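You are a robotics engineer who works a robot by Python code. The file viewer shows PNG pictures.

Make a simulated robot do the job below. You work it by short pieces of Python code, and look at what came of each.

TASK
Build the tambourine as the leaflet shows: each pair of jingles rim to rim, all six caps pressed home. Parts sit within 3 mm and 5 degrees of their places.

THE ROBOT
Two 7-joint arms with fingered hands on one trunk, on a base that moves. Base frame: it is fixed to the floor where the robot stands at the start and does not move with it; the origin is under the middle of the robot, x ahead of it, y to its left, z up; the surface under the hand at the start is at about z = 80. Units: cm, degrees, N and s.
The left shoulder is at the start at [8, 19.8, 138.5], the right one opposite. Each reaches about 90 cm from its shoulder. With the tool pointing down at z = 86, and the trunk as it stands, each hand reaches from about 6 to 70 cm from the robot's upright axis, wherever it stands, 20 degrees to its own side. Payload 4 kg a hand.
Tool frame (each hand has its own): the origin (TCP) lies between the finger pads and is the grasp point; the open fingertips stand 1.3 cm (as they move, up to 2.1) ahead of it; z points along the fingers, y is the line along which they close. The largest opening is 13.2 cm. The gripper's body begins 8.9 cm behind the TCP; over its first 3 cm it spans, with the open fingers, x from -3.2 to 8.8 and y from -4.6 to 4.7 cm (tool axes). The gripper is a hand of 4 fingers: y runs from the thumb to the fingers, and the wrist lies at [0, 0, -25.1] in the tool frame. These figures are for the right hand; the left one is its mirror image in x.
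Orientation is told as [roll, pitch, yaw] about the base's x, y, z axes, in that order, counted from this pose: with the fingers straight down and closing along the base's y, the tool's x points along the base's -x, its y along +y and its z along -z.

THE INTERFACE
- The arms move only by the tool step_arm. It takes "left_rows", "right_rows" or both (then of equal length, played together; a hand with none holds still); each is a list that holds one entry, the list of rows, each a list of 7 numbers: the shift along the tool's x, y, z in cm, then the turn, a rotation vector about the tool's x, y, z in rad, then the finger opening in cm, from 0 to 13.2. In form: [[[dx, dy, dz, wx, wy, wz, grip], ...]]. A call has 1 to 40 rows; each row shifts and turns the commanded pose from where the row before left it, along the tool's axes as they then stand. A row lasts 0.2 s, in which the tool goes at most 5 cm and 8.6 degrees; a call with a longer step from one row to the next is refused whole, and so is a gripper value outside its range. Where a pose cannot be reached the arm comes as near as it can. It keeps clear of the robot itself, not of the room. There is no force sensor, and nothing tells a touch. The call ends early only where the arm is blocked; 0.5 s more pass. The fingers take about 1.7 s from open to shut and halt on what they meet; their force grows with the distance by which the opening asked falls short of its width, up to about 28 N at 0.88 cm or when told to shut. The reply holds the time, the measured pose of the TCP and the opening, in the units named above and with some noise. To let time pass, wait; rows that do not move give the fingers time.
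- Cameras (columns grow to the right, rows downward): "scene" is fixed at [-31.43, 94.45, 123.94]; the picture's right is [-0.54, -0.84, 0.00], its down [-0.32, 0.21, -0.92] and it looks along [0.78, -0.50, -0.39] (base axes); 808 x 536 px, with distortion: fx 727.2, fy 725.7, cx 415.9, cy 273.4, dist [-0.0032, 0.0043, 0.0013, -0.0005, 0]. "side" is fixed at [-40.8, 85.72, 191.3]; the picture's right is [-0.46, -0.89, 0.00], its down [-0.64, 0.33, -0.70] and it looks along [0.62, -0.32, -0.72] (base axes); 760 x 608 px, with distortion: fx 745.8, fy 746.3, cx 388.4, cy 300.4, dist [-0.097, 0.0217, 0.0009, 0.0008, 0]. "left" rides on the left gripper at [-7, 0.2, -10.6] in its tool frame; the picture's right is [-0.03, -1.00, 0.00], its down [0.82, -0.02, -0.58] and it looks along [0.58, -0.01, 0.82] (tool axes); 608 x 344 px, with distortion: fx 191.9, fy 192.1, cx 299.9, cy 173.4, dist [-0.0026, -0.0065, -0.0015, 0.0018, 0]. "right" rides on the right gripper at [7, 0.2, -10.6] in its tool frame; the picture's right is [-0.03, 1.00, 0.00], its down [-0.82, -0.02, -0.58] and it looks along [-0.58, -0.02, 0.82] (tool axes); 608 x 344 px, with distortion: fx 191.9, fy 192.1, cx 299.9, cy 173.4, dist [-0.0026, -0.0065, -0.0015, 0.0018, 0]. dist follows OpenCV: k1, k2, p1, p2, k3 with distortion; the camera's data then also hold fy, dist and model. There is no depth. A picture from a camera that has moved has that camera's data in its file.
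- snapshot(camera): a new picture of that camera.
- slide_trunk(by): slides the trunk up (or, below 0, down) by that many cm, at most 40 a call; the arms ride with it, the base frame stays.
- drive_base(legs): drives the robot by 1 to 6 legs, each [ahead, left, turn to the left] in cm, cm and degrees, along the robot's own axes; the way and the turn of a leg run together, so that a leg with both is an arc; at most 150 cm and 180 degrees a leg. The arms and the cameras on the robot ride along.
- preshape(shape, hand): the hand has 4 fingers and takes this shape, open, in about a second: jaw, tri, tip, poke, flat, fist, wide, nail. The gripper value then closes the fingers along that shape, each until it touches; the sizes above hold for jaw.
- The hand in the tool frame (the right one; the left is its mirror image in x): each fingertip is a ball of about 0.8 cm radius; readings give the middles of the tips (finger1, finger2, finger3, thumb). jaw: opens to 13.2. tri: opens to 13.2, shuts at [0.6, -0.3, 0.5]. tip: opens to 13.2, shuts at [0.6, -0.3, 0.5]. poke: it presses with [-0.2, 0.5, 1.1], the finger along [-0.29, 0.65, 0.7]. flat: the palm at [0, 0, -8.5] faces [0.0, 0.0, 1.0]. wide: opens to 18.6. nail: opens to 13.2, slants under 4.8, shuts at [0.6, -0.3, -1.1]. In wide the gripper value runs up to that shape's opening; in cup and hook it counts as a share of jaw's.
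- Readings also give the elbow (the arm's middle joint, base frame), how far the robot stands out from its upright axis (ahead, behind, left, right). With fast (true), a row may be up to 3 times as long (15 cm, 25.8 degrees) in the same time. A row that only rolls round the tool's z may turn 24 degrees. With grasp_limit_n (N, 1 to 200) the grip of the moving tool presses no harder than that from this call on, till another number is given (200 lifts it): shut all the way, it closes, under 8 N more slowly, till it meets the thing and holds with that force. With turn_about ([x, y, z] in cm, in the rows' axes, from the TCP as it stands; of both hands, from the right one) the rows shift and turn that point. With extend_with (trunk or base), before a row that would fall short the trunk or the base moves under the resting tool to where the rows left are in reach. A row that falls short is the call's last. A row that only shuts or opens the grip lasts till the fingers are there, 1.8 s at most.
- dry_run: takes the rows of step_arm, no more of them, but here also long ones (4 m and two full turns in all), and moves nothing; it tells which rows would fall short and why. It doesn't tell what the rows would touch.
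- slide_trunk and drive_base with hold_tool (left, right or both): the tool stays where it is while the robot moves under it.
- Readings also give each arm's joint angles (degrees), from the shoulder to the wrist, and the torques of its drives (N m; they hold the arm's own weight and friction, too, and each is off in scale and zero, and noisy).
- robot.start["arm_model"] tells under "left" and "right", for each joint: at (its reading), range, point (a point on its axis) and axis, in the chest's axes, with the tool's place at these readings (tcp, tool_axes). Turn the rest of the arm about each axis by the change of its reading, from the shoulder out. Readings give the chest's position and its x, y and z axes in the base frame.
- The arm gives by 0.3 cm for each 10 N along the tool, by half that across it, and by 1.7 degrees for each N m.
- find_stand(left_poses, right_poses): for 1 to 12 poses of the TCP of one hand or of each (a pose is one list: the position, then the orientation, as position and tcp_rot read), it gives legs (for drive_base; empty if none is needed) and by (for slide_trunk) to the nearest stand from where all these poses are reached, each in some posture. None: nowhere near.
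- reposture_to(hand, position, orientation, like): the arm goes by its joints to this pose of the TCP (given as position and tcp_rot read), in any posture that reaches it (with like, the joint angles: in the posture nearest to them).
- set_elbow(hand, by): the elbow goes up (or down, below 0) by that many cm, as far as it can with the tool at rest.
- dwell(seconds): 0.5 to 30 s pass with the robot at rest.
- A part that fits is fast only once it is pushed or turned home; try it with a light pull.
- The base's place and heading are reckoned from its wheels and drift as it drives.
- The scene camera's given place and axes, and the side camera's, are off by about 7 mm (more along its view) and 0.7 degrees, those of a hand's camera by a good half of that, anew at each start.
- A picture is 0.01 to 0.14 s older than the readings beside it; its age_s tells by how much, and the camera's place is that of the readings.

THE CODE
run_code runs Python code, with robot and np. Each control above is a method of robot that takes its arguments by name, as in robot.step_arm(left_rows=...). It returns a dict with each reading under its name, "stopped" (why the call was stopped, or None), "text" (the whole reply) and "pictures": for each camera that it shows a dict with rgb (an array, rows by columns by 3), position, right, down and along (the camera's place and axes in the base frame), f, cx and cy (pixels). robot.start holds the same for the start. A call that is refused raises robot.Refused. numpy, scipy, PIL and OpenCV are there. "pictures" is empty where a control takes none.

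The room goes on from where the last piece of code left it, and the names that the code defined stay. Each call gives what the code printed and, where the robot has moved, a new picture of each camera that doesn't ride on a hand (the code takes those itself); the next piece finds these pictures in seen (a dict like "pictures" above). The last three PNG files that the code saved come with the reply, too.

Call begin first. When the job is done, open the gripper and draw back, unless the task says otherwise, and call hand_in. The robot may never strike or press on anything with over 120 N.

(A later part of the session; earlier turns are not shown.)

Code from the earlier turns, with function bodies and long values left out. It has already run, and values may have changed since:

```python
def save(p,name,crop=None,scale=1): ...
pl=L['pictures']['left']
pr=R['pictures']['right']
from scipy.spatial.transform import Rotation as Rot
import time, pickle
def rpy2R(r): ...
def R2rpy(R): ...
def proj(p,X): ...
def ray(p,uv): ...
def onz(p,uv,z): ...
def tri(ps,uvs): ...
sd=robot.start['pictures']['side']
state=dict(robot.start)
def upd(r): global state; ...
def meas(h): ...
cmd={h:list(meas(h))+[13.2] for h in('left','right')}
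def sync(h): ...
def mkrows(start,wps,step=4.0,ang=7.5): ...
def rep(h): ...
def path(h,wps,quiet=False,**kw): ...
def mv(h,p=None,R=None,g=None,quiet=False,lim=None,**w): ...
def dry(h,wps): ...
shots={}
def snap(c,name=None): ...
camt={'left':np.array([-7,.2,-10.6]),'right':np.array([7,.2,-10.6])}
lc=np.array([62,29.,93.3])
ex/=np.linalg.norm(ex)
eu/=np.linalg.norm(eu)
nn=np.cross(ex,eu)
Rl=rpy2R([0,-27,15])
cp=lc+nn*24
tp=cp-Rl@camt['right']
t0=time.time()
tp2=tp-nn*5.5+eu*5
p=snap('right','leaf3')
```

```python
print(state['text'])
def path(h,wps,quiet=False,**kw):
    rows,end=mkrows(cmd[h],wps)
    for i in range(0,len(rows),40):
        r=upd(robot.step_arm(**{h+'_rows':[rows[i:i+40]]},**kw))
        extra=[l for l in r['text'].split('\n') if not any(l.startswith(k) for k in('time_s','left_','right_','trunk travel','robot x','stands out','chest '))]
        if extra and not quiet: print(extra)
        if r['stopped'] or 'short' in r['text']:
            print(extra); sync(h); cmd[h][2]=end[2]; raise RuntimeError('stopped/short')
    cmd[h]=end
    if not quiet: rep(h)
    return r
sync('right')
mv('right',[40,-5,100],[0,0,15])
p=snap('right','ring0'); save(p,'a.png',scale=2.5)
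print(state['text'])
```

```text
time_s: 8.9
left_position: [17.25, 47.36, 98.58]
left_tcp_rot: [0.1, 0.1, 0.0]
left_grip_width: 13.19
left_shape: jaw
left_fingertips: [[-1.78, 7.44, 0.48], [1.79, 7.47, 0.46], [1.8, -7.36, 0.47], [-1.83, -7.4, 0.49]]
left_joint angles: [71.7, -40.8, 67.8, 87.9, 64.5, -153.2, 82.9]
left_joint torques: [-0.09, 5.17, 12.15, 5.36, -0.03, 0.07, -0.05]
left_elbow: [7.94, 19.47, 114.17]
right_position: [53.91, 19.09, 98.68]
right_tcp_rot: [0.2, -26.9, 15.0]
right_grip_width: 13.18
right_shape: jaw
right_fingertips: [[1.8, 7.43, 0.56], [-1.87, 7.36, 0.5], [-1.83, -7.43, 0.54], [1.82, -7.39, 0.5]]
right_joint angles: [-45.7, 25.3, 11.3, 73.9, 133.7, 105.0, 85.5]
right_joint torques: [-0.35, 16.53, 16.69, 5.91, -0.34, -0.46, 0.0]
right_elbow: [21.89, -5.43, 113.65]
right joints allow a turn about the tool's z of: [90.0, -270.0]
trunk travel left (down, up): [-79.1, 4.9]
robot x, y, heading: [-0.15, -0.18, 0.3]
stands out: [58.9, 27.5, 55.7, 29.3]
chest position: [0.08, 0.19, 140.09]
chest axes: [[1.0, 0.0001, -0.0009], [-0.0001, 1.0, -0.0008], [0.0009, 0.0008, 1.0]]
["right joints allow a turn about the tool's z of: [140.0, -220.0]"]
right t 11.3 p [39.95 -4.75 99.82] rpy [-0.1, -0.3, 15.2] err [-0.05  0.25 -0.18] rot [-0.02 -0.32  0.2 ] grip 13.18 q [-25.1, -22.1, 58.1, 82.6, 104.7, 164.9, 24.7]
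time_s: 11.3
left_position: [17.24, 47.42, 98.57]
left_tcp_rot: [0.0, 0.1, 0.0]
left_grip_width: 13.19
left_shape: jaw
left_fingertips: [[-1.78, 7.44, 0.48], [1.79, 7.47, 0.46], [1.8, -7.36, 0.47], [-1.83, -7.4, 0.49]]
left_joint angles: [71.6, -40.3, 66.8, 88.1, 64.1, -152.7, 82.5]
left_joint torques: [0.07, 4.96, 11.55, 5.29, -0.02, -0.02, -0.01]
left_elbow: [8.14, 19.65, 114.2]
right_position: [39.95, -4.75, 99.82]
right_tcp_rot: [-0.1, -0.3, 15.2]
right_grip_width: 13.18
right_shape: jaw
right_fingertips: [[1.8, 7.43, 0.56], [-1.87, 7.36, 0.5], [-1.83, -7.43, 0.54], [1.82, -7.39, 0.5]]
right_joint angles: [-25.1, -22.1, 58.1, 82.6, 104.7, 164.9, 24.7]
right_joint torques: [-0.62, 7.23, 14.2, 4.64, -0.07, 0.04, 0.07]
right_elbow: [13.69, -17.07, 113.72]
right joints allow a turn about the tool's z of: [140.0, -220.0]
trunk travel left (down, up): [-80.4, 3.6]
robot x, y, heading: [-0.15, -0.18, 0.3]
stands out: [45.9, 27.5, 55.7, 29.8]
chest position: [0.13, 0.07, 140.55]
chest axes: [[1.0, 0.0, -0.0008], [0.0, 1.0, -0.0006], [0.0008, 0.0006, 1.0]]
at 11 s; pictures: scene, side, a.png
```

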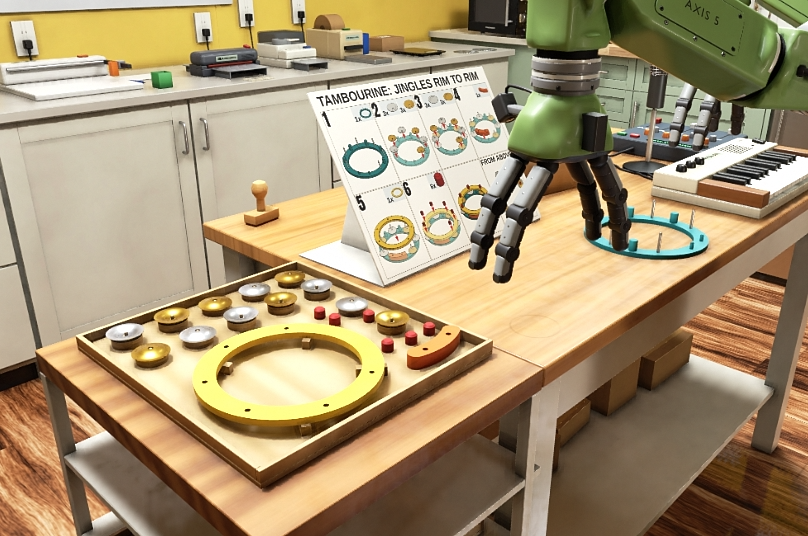

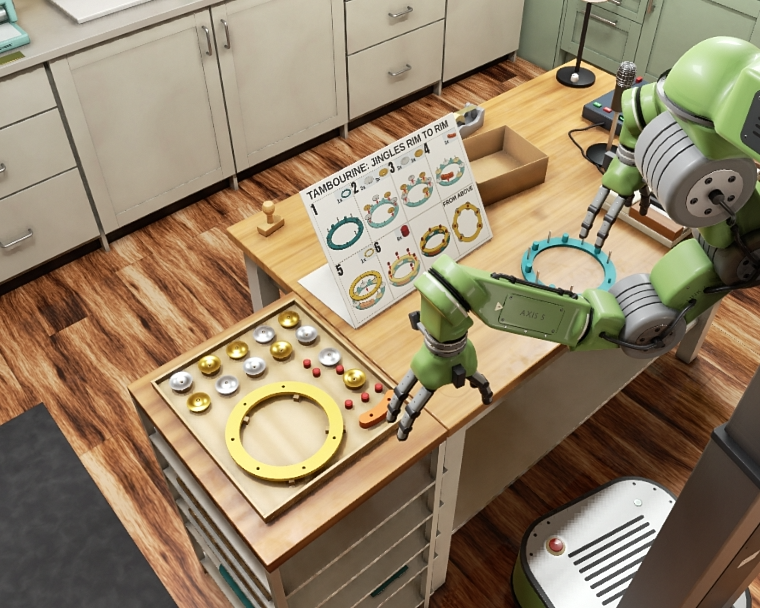

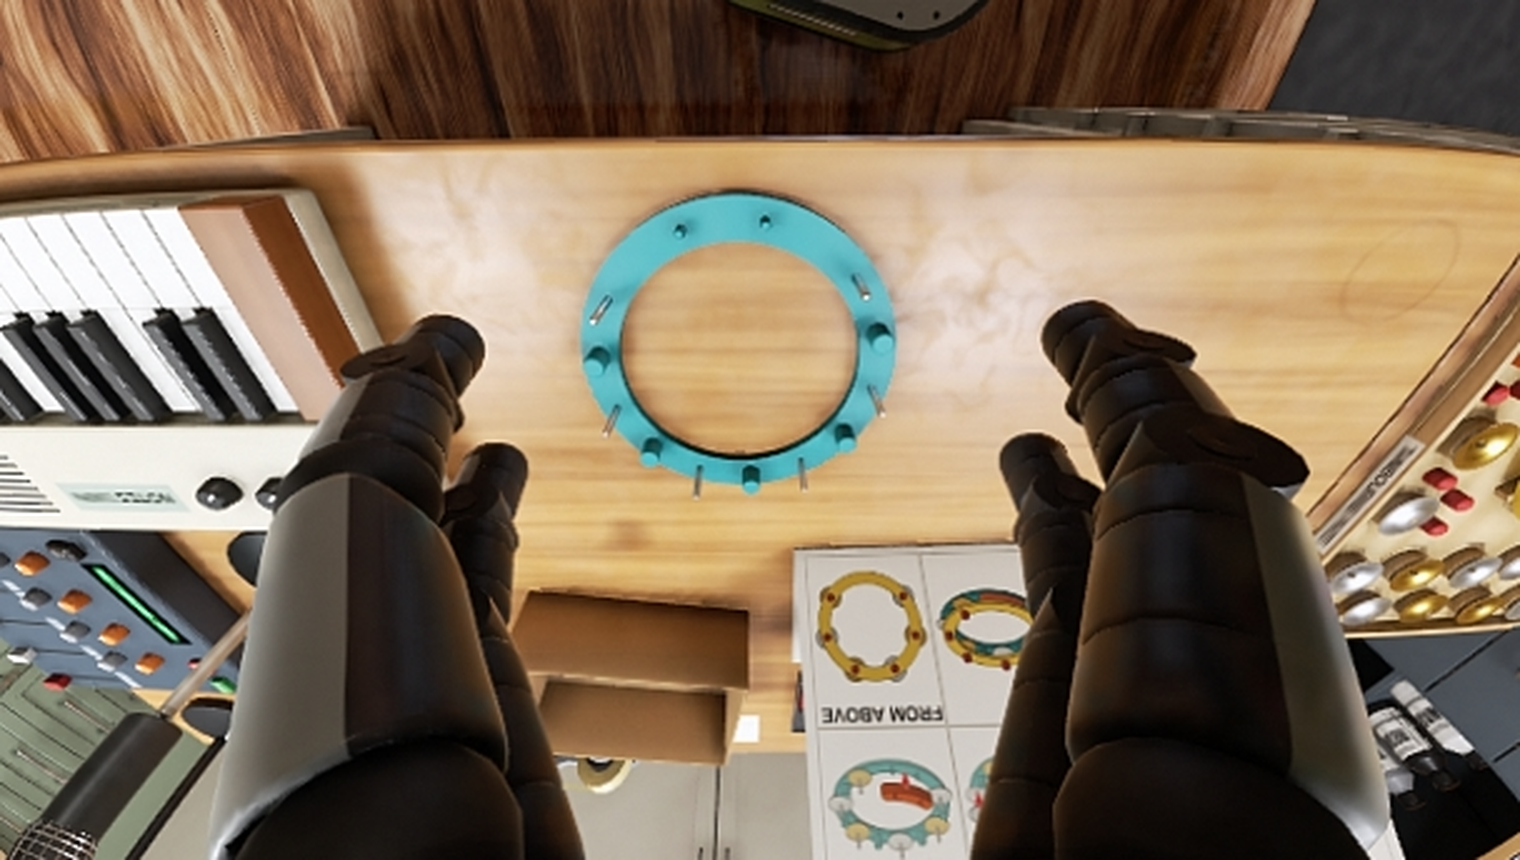

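```python
X,e=tri([sd,pl,pr],[np.array([555,546]),np.array([387.5,72]),np.array([322.5,4])]); print('button',X,e)
pts=np.array([(740,95),(720,125),(705,180),(700,240),(712,290),(740,305),(790,92),(860,95),(920,100),(945,125),(945,165),(930,215),(905,265)])/2
print(onz(pl,pts,X[2]-1)[:,:2].T)
p=shots['ring0']
ed=onz(p,np.array([(400,140),(700,140),(1000,137),(1300,142)])/2.5,80); print(ed)
ed2=onz(pl,np.array([(180,230),(450,152),(705,88),(1060,3)])/2,80); print(ed2)
AM=robot.start['arm_model']
def fk(h,q,chest=np.zeros(3),CA=np.eye(3),full=False):
    m=AM[h]; R=np.eye(3); t=np.zeros(3); P=[];A=[]
    for i in range(7):
        a=np.array(m['axis'][i]);a/=np.linalg.norm(a); c=np.array(m['point'][i])
        P.append(R@c+t);A.append(R@a)
        Ri=Rot.from_rotvec(a*np.radians(q[i]-m['at'][i])).as_matrix()
        t=t+R@(c-Ri@c); R=R@Ri
    p=CA@(R@np.array(m['tcp'])+t)+chest; Rt=CA@R@np.array(m['tool_axes']).T
    if full: return p,Rt,np.array(P)@CA.T+chest,np.array(A)@CA.T
    return p,Rt
for h in('left','right'):
    print(fk(h,state[h+'_joint angles'],np.array(state['chest position']),np.array(state['chest axes']).T)[0],state[h+'_position'])
save(pl,'a.png',crop=(300,0,520,180),scale=5)
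save(seen['side'],'b.png',crop=(400,380,760,608),scale=3)
```

```text
button [13.97 12.91 23.14] [3.7101828169724347, 1.3301894618250902, 3.8816674097759027]
[[ 21.77  16.73   6.54  -6.46 -19.19 -23.29  22.49  22.41  21.99  18.02  10.8    0.52 -11.42]
 [ 20.98  23.75  24.85  23.61  18.34  10.3   11.63  -1.86 -13.78 -20.87 -24.77 -26.91 -27.  ]]
[[ 39.66 -24.79  80.  ]
 [ 35.87  -8.76  80.  ]
 [ 31.92   6.98  80.  ]
 [ 28.03  23.19  80.  ]]
[[13.93 80.15 80.  ]
 [19.77 57.78 80.  ]
 [23.8  40.94 80.  ]
 [28.8  20.9  80.  ]]
[17.22 47.33 98.63] [17.24, 47.42, 98.57]
[39.87 -4.94 99.83] [39.95, -4.75, 99.82]
at 11 s; pictures: a.png, b.png
```

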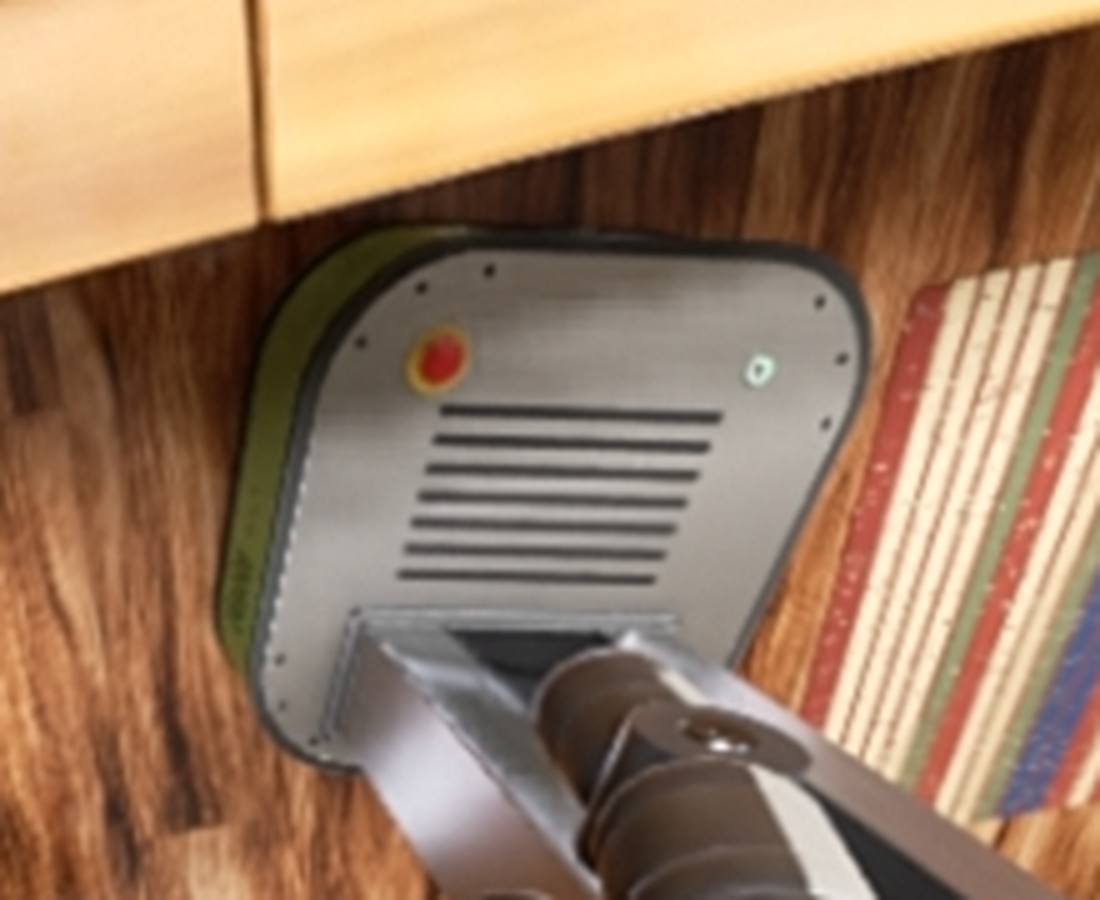

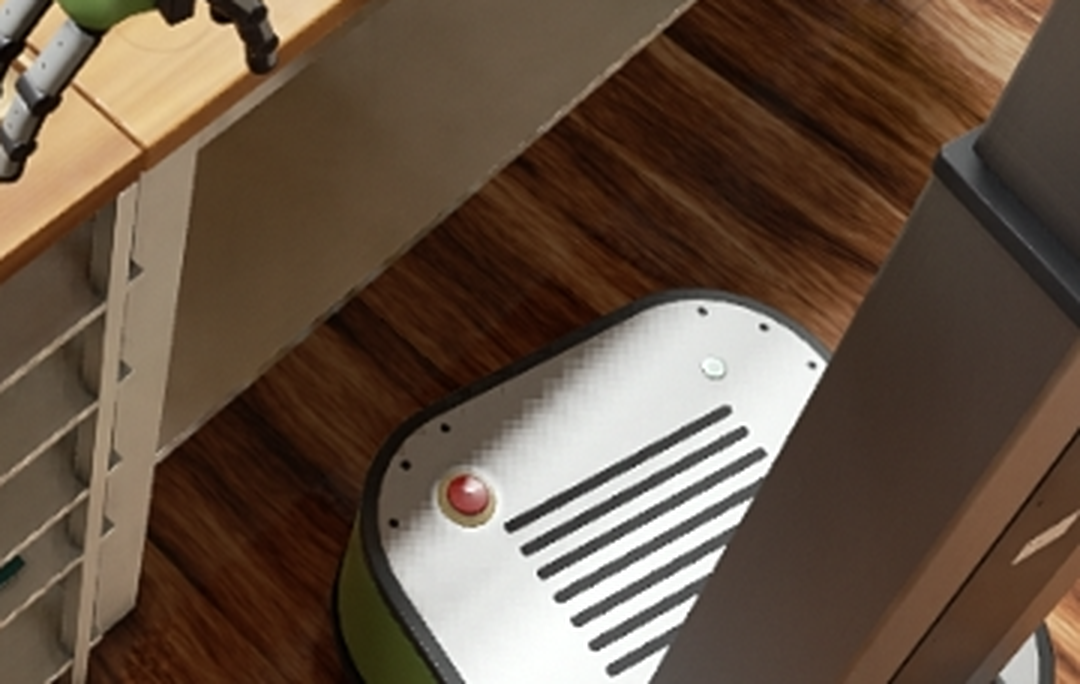

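```python
mv('right',[27,-27,102],[0,0,-10])
mv('left',[22,42,102],[0,0,0])
r=upd(robot.drive_base(legs=[[-1.2,17.5,0],[0,0,-31.3]]))
print(r['text']); sync('left'); sync('right')
```

```text
["right hand out of reach, approached as far as the arm can: row 6 (row 6: the arm would meet the robot's body; short by 2.2 cm and 2.0 degrees)", "right joints allow a turn about the tool's z of: [150.0, -200.0]"]
["right hand out of reach, approached as far as the arm can: row 6 (row 6: the arm would meet the robot's body; short by 2.2 cm and 2.0 degrees)", "right joints allow a turn about the tool's z of: [150.0, -200.0]"]
Traceback (most recent call last):
  File "code8", line 2, in <module>
    mv('right',[27,-27,102],[0,0,-10])
    ~~^^^^^^^^^^^^^^^^^^^^^^^^^^^^^^^^
  File "code3", line 41, in mv
    return path(h,[w],quiet=quiet,**({'grasp_limit_n':lim} if lim else {}))
  File "code6", line 11, in path
    print(extra); sync(h); cmd[h][2]=end[2]; raise RuntimeError('stopped/short')
                                             ^^^^^^^^^^^^^^^^^^^^^^^^^^^^^^^^^^^
RuntimeError: stopped/short
at 13 s; pictures: scene, side
```

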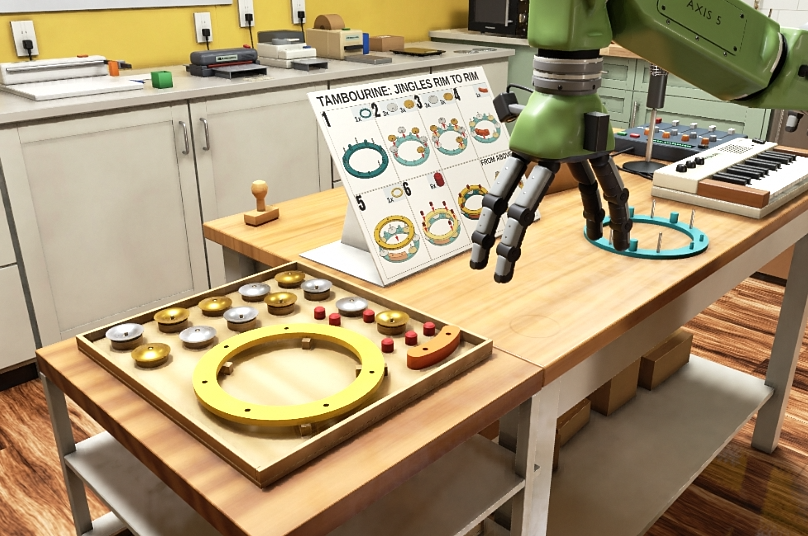

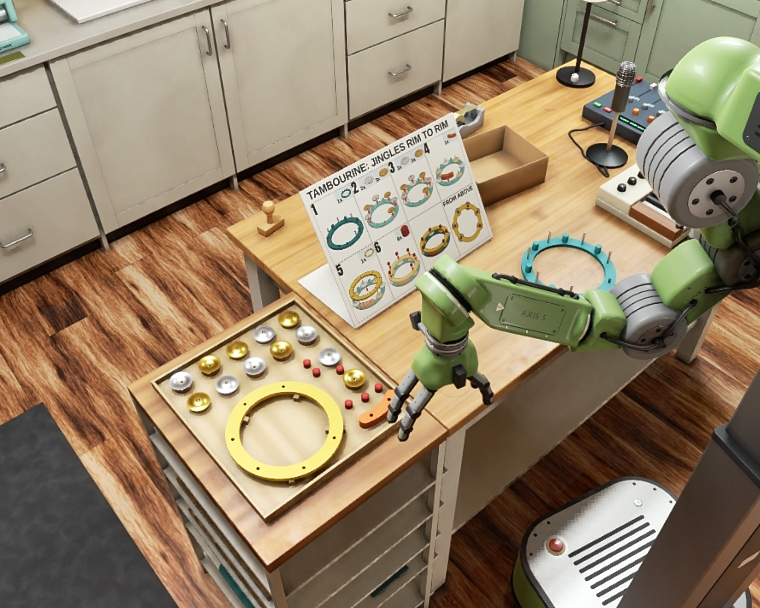

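```python
rep('right')
mv('right',[32,-34,100],[0,0,-10])
mv('left',[22,46,100],[0,0,0])
r=upd(robot.drive_base(legs=[[-1.2,17.5,0],[0,0,-31.3]]))
print(r['text']); sync('left'); sync('right')
```

```text
right t 13.0 p [ 29.82 -21.65 101.51] rpy [0.2, -0.4, -4.5] err [0. 0. 0.] rot [0. 0. 0.] grip 13.18 q [5.8, -55.5, 67.4, 106.2, 107.1, 162.7, 15.7]
["right hand out of reach, approached as far as the arm can: row 1 (row 1: the arm would meet the robot's body; short by 3.1 cm and 1.0 degrees)", "right joints allow a turn about the tool's z of: [150.0, -20.0]"]
["right hand out of reach, approached as far as the arm can: row 1 (row 1: the arm would meet the robot's body; short by 3.1 cm and 1.0 degrees)", "right joints allow a turn about the tool's z of: [150.0, -20.0]"]
Traceback (most recent call last):
  File "code9", line 3, in <module>
    mv('right',[32,-34,100],[0,0,-10])
    ~~^^^^^^^^^^^^^^^^^^^^^^^^^^^^^^^^
  File "code3", line 41, in mv
    return path(h,[w],quiet=quiet,**({'grasp_limit_n':lim} if lim else {}))
  File "code6", line 11, in path
    print(extra); sync(h); cmd[h][2]=end[2]; raise RuntimeError('stopped/short')
                                             ^^^^^^^^^^^^^^^^^^^^^^^^^^^^^^^^^^^
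RuntimeError: stopped/short
at 14 s; pictures: scene, side
```

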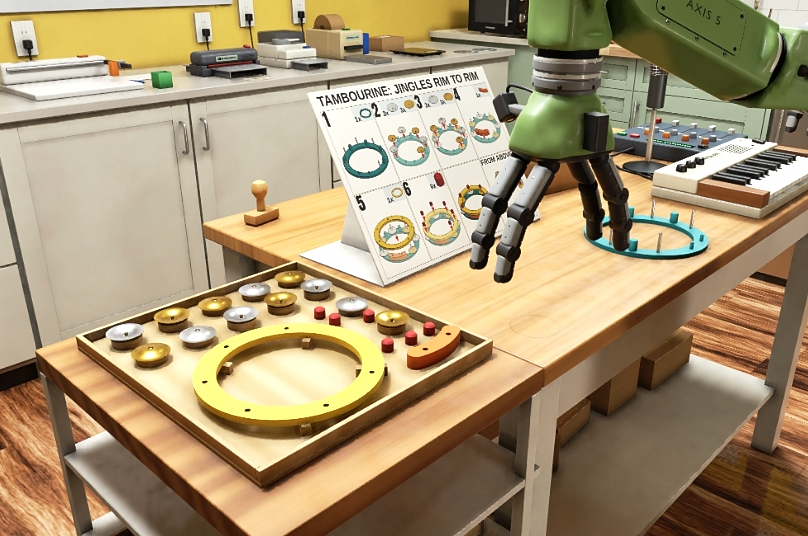

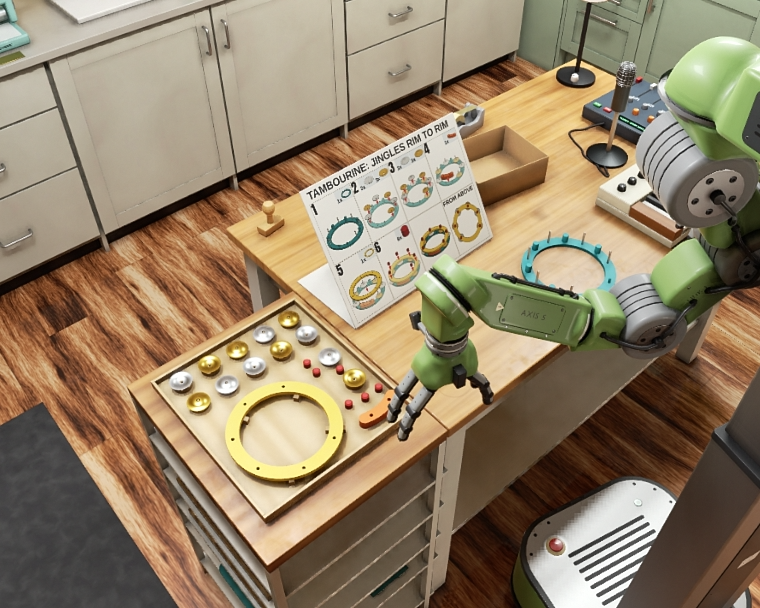

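```python
rep('right')
w=[dict(p=[42,-22,101],R=[0,0,-5]),dict(p=[40,-42,101],R=[0,0,-30])]
print(dry('right',w))
```

```text
right t 13.6 p [ 29.77 -22.02 101.42] rpy [0.0, -0.4, -4.5] err [0. 0. 0.] rot [0. 0. 0.] grip 13.18 q [6.0, -55.4, 67.7, 105.8, 107.0, 162.7, 15.5]
every row is in reach
right fingertips at the last pose, as now bent (base frame): [[42.3, -34.5, 100.4], [45.5, -36.3, 100.4], [38.1, -49.1, 100.4], [35.0, -47.3, 100.5]]
at 14 s; pictures: scene, side
```

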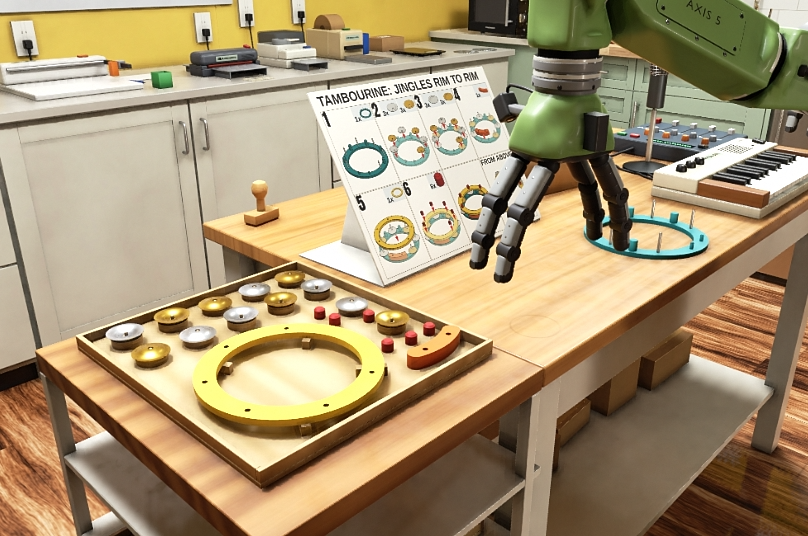

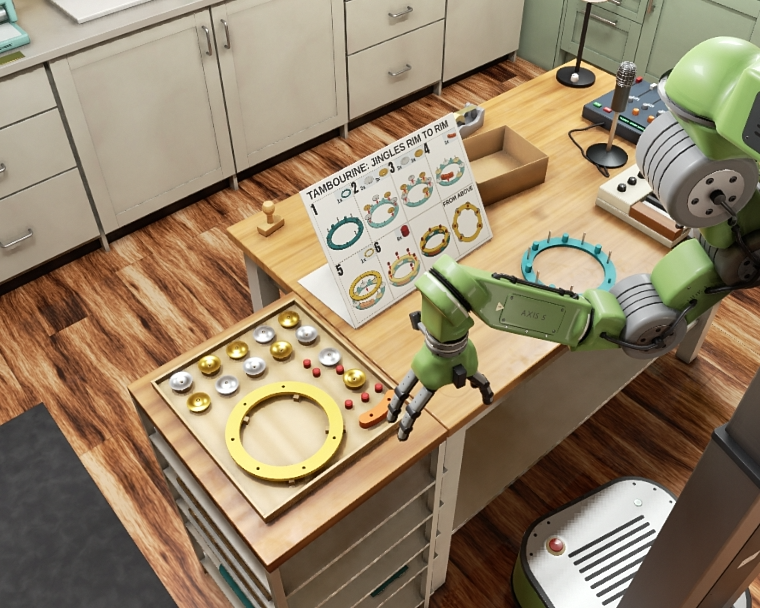

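```python
path('right',w)
mv('left',[22,46,100],[0,0,0])
r=upd(robot.drive_base(legs=[[-1.2,17.5,0],[0,0,-31.3]]))
print(r['text']); sync('left'); sync('right')
```

```text
["right joints allow a turn about the tool's z of: [160.0, -200.0]"]
right t 16.7 p [ 40.17 -41.92 100.9 ] rpy [-0.3, 0.2, -30.1] err [ 0.17  0.08 -0.1 ] rot [-0.16  0.32 -0.1 ] grip 13.18 q [34.3, -15.3, 61.5, 70.9, 108.2, 160.9, 14.2]
["left joints allow a turn about the tool's z of: [270.0, -90.0]"]
left t 18.2 p [ 21.97  46.24 100.2 ] rpy [0.1, 0.1, 0.0] err [-0.03  0.24  0.2 ] rot [ 0.1  0.1 -0. ] grip 13.19 q [62.1, -42.4, 74.4, 82.6, 64.2, -152.9, 92.1]
time_s: 21.4
left_position: [41.61, 45.84, 100.12]
left_tcp_rot: [0.1, 0.0, -31.0]
left_grip_width: 13.19
left_shape: jaw
left_fingertips: [[-1.78, 7.44, 0.48], [1.79, 7.47, 0.46], [1.8, -7.36, 0.47], [-1.83, -7.4, 0.49]]
left_joint angles: [62.1, -42.4, 74.4, 82.6, 64.2, -152.9, 92.1]
left_joint torques: [0.31, 5.14, 12.18, 5.14, 0.02, 0.01, -0.04]
left_elbow: [16.05, 30.84, 116.0]
right_position: [11.78, -38.93, 100.84]
right_tcp_rot: [-0.2, 0.2, -61.1]
right_grip_width: 13.18
right_shape: jaw
right_fingertips: [[1.8, 7.43, 0.56], [-1.87, 7.36, 0.5], [-1.83, -7.43, 0.54], [1.82, -7.39, 0.5]]
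right_joint angles: [34.3, -15.4, 61.6, 70.9, 108.2, 161.0, 14.2]
right_joint torques: [-0.34, 8.37, 15.61, 4.78, -0.19, 0.05, 0.05]
right_elbow: [-0.13, -12.63, 115.43]
trunk travel left (down, up): [-81.5, 2.5]
robot x, y, heading: [-0.74, 17.42, -31.1]
stands out: [46.7, 27.5, 54.5, 50.3]
chest position: [-0.97, 17.49, 140.54]
chest axes: [[0.8573, -0.5149, -0.0012], [0.5149, 0.8573, -0.0002], [0.0011, -0.0005, 1.0]]
at 21 s; pictures: scene, side
```

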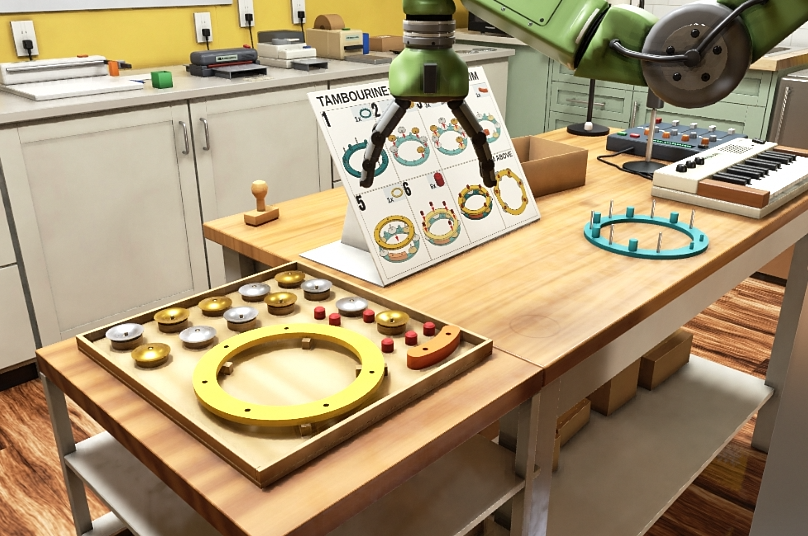

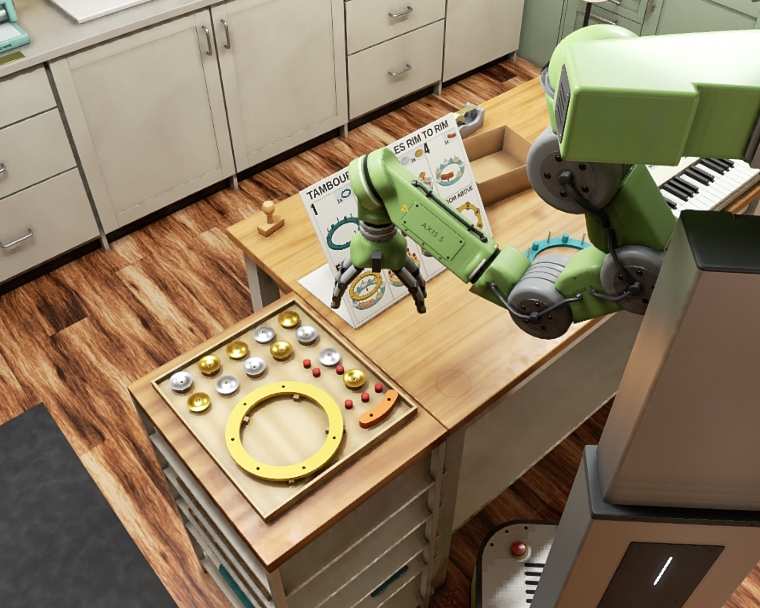

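```python
def yawR(y): return rpy2R([0,0,y])
def cur_yaw(h='left'):
    # unwrapped yaw from joint 7 and arm azimuth
    q=state[h+'_joint angles']; y=state[h+'_tcp_rot'][2]
    est=state['robot x, y, heading'][2]+q[0]+q[6]-154
    return y+360*np.round((est-y)/360)
def go(p=None,yaw=None,g=None,h='left',quiet=False,step=4.0,**kw):
    p0=cmd[h][0]; p=p0 if p is None else np.array(p,float)
    y0=R2rpy(cmd[h][1])[2]; y0+=360*np.round((cur_yaw(h)-y0)/360)
    yaw=y0 if yaw is None else yaw
    n=max(1,int(np.ceil(abs(yaw-y0)/90)))
    w=[dict(p=p0+(p-p0)*(i+1)/n,R=yawR(y0+(yaw-y0)*(i+1)/n),step=step,**({} if g is None else {'g':g})) for i in range(n)]
    return path(h,w,quiet=quiet,**kw)
print(cur_yaw())
go([42,20,98],-90)
go([46,-3.5,94],-166)
p=snap('left','c0'); save(p,'a.png',scale=2.5)
for i in range(4):
    r=upd(robot.dwell(seconds=0.5)); print(state['left_position'],state['left_tcp_rot'],state['chest position'])
```

```text
-31.0
["left hand out of reach, approached as far as the arm can: row 2 (row 2: the arm would meet the robot's body; short by 1.0 cm and 2.0 degrees)", "left joints allow a turn about the tool's z of: [270.0, 0.0]"]
["left hand out of reach, approached as far as the arm can: row 2 (row 2: the arm would meet the robot's body; short by 1.0 cm and 2.0 degrees)", "left joints allow a turn about the tool's z of: [270.0, 0.0]"]
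Traceback (most recent call last):
  File "code12", line 16, in <module>
    go([42,20,98],-90)
    ~~^^^^^^^^^^^^^^^^
  File "code12", line 14, in go
    return path(h,w,quiet=quiet,**kw)
  File "code6", line 11, in path
    print(extra); sync(h); cmd[h][2]=end[2]; raise RuntimeError('stopped/short')
                                             ^^^^^^^^^^^^^^^^^^^^^^^^^^^^^^^^^^^
RuntimeError: stopped/short
at 22 s; pictures: scene, side
```

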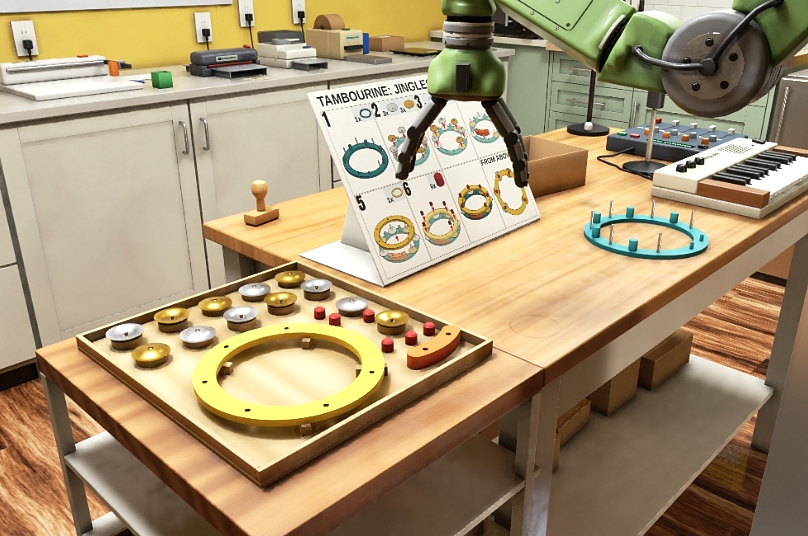

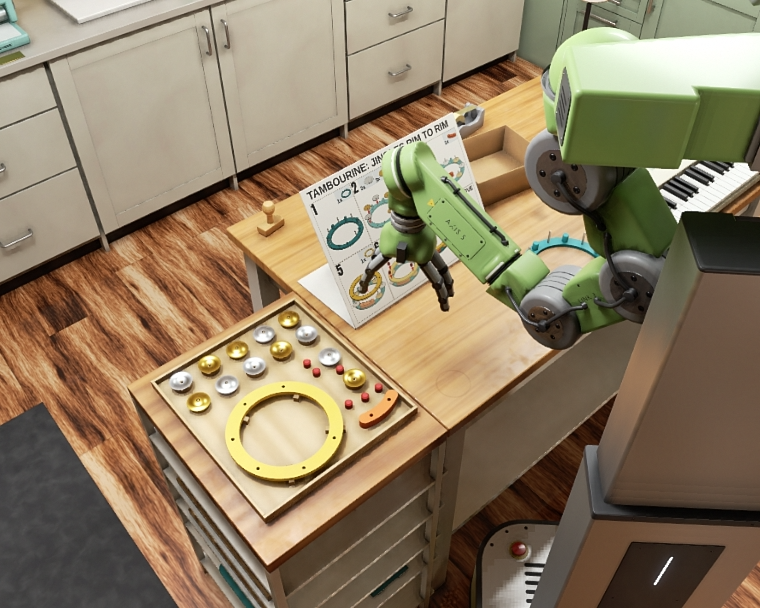

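```python
rep('left')
w=[dict(p=[48,38,98],R=yawR(-55)),dict(p=[49,24,97],R=yawR(-95)),dict(p=[47,10,96],R=yawR(-135)),dict(p=[46,-3.5,94],R=yawR(-166))]
t=dry('left',w); print(t)
if t.startswith('every'):
    path('left',w)
    p=snap('left','c0'); save(p,'a.png',scale=2.5)
    for i in range(4):
        r=upd(robot.dwell(seconds=0.5)); print(state['left_position'],state['left_tcp_rot'],state['chest position'])
```

```text
left t 22.3 p [41.54 40.56 99.87] rpy [0.2, 0.0, -43.2] err [0. 0. 0.] rot [0. 0. 0.] grip 13.19 q [52.6, -46.6, 72.5, 89.3, 65.0, -153.9, 90.2]
every row is in reach
left fingertips at the last pose, as now bent (base frame): [[46.0, -11.4, 93.4], [49.5, -10.5, 93.4], [45.9, 3.9, 93.4], [42.4, 3.0, 93.4]]
["left joints allow a turn about the tool's z of: [200.0, -160.0]"]
left t 26.7 p [45.88 -3.8  93.83] rpy [0.3, -0.2, -165.9] err [-0.12 -0.3  -0.17] rot [-0.34  0.12  0.1 ] grip 13.19 q [-17.6, 2.3, 42.2, 63.0, 52.0, -136.9, 24.3]
[45.93, -3.83, 93.92] [-0.1, -0.1, -166.2] [-0.98, 17.25, 139.58]
[45.94, -3.79, 93.94] [0.0, -0.1, -166.2] [-0.99, 17.28, 139.58]
[45.93, -3.78, 93.95] [0.0, -0.1, -166.2] [-1.0, 17.29, 139.58]
[45.93, -3.79, 93.94] [0.0, -0.1, -166.2] [-0.99, 17.29, 139.58]
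at 29 s; pictures: scene, side, a.png
```

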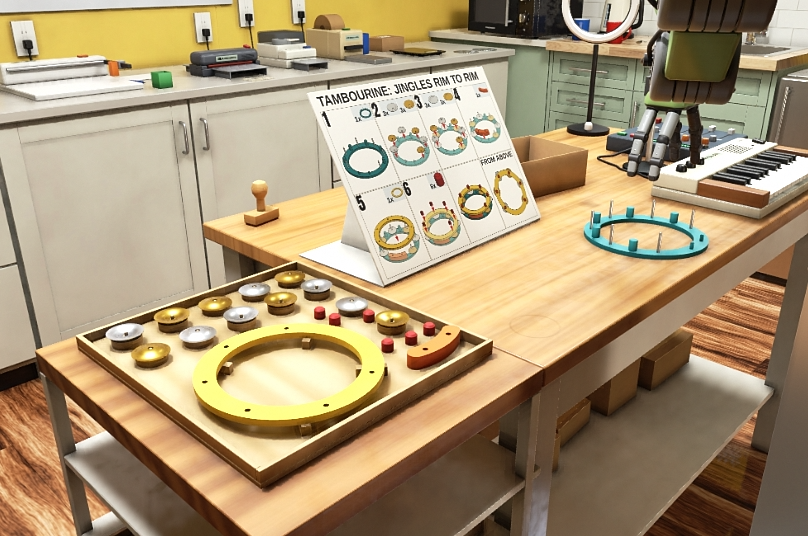

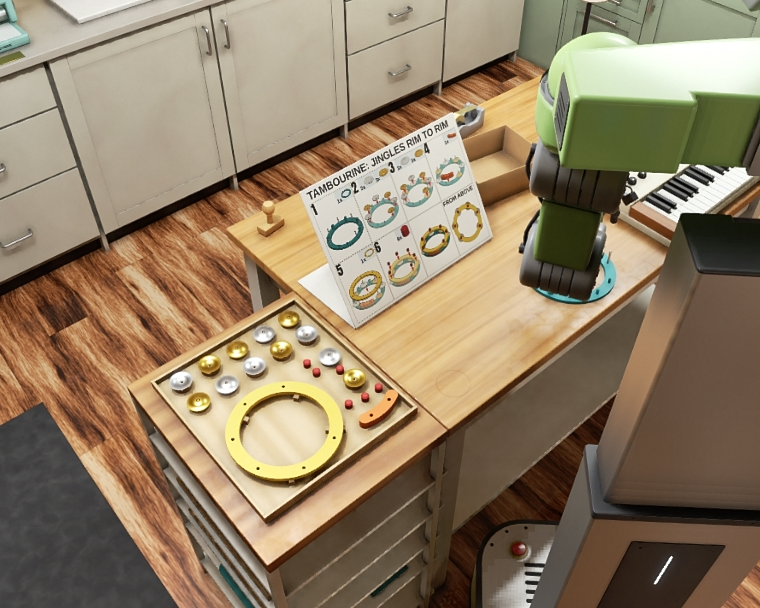

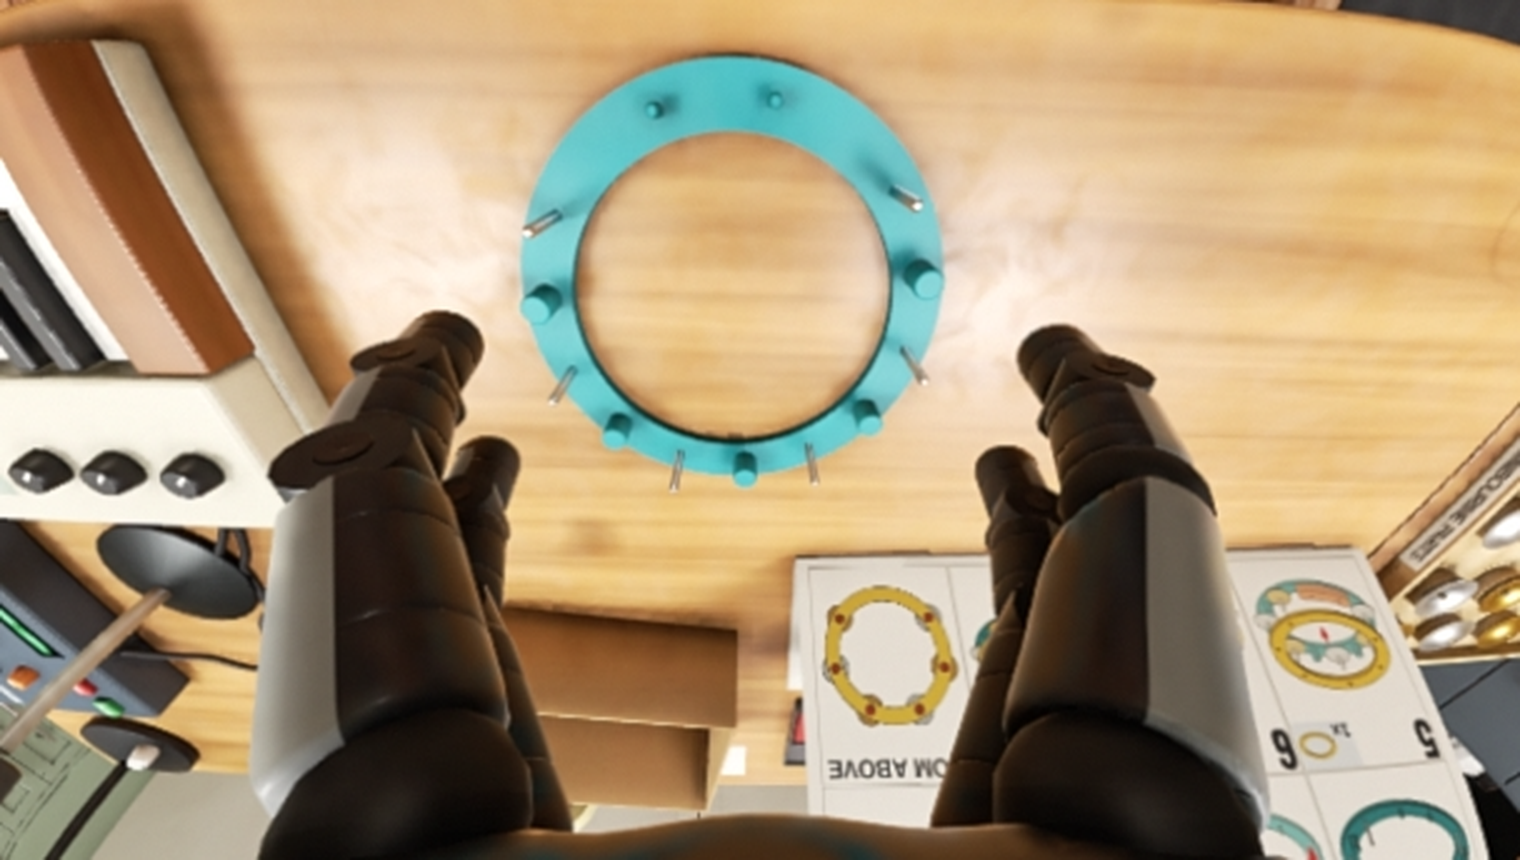

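```python
def settle(s=1.0): upd(robot.dwell(seconds=s))
def look(name=None,s=1.0):
    settle(s); return snap('left',name)
cal=[]
C=np.array([46,-3.5])
plan=[(-166,0,94),(-166,-3,90),(-120,0,91),(-75,-1,91),(-40,0,96),(-110,-4,101),(-210,0,91),(-255,-1,90),(-300,0,91),(-340,-1,96),(-250,-4,100),(-180,3,97)]
for i,(y,d,z) in enumerate(plan):
    xy=C-d*np.array([np.cos(np.radians(y)),np.sin(np.radians(y))])
    go([xy[0],xy[1],z],y,quiet=True)
    p=look('c%d'%i); cal.append(p); rep('left')
def sheet(ims,cols,name,scale=1):
    ims=[i['rgb'] if isinstance(i,dict) else i for i in ims]
    h=max(i.shape[0] for i in ims);w=max(i.shape[1] for i in ims);rows=(len(ims)+cols-1)//cols
    S=np.zeros((rows*h,cols*w,3),np.uint8)
    for k,i in enumerate(ims): S[k//cols*h:k//cols*h+i.shape[0],k%cols*w:k%cols*w+i.shape[1]]=i
    save(S,name,scale=scale)
sheet(cal,3,'a.png')
```

```text
left t 30.0 p [45.93 -3.79 93.94] rpy [0.0, -0.1, -166.2] err [-0.07 -0.29 -0.06] rot [-0.02  0.1  -0.2 ] grip 13.19 q [-17.6, 2.6, 42.2, 62.6, 52.0, -137.1, 24.4]
left t 32.0 p [43.03 -4.43 90.05] rpy [0.0, -0.1, -166.2] err [-0.06 -0.2   0.05] rot [-0.02  0.1  -0.2 ] grip 13.19 q [-20.9, 1.0, 37.3, 65.4, 47.5, -130.5, 23.2]
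left t 34.9 p [45.91 -3.81 90.91] rpy [-0.3, 0.0, -120.3] err [-0.09 -0.31 -0.09] rot [ 0.15  0.26 -0.3 ] grip 13.19 q [-17.6, 1.2, 44.1, 57.0, 46.1, -128.4, 64.3]
left t 38.2 p [46.25 -4.81 90.87] rpy [-0.4, 0.1, -75.1] err [-0.01 -0.34 -0.13] rot [-0.01  0.41 -0.1 ] grip 13.19 q [-18.0, 1.5, 49.0, 50.0, 44.3, -125.3, 108.0]
left t 40.7 p [45.85 -3.83 95.81] rpy [-0.2, -0.1, -40.0] err [-0.15 -0.33 -0.19] rot [-0.22  0.05 -0.  ] grip 13.19 q [-17.6, -5.2, 64.9, 45.0, 48.4, -131.9, 146.8]
left t 44.2 p [ 44.49  -7.4  100.93] rpy [-0.2, -0.2, -110.1] err [-0.14 -0.14 -0.07] rot [-0.12  0.26 -0.1 ] grip 13.19 q [-21.8, 3.5, 61.6, 47.7, 60.8, -148.4, 93.4]
left t 48.4 p [45.99 -3.7  91.04] rpy [0.0, -0.3, 149.9] err [-0.01 -0.2   0.04] rot [ 0.15  0.26 -0.1 ] grip 13.19 q [-17.6, 7.5, 29.8, 71.1, 53.7, -139.4, -17.9]
left t 50.9 p [45.54 -2.76 89.82] rpy [0.3, -0.2, 105.0] err [-0.2  -0.23 -0.18] rot [0.12 0.34 0.  ] grip 13.19 q [-17.1, 8.1, 24.2, 76.0, 53.6, -139.3, -63.4]
left t 53.6 p [45.87 -3.77 91.12] rpy [-0.1, 0.0, 60.0] err [-0.13 -0.27  0.12] rot [-0.05 -0.09  0.  ] grip 13.19 q [-17.6, 11.7, 20.7, 77.8, 55.7, -142.2, -105.7]
left t 56.1 p [46.84 -3.28 95.97] rpy [0.0, 0.2, 19.9] err [-0.1  -0.12 -0.03] rot [-0.07  0.19 -0.1 ] grip 13.19 q [-16.3, 11.5, 27.1, 77.5, 68.3, -157.2, -134.6]
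left t 59.9 p [44.51  0.07 99.8 ] rpy [0.2, 0.0, 109.9] err [-0.12 -0.19 -0.2 ] rot [-0.07  0.19 -0.1 ] grip 13.19 q [-15.6, -11.5, 63.5, 60.9, 60.4, -148.2, -53.2]
left t 63.2 p [48.88 -3.7  97.01] rpy [0.2, -0.2, 179.8] err [-0.12 -0.2   0.01] rot [-0.2  0.2 -0.2] grip 13.19 q [-14.8, 0.8, 61.0, 40.9, 46.5, -128.9, 1.9]
at 63 s; pictures: scene, side, a.png
```

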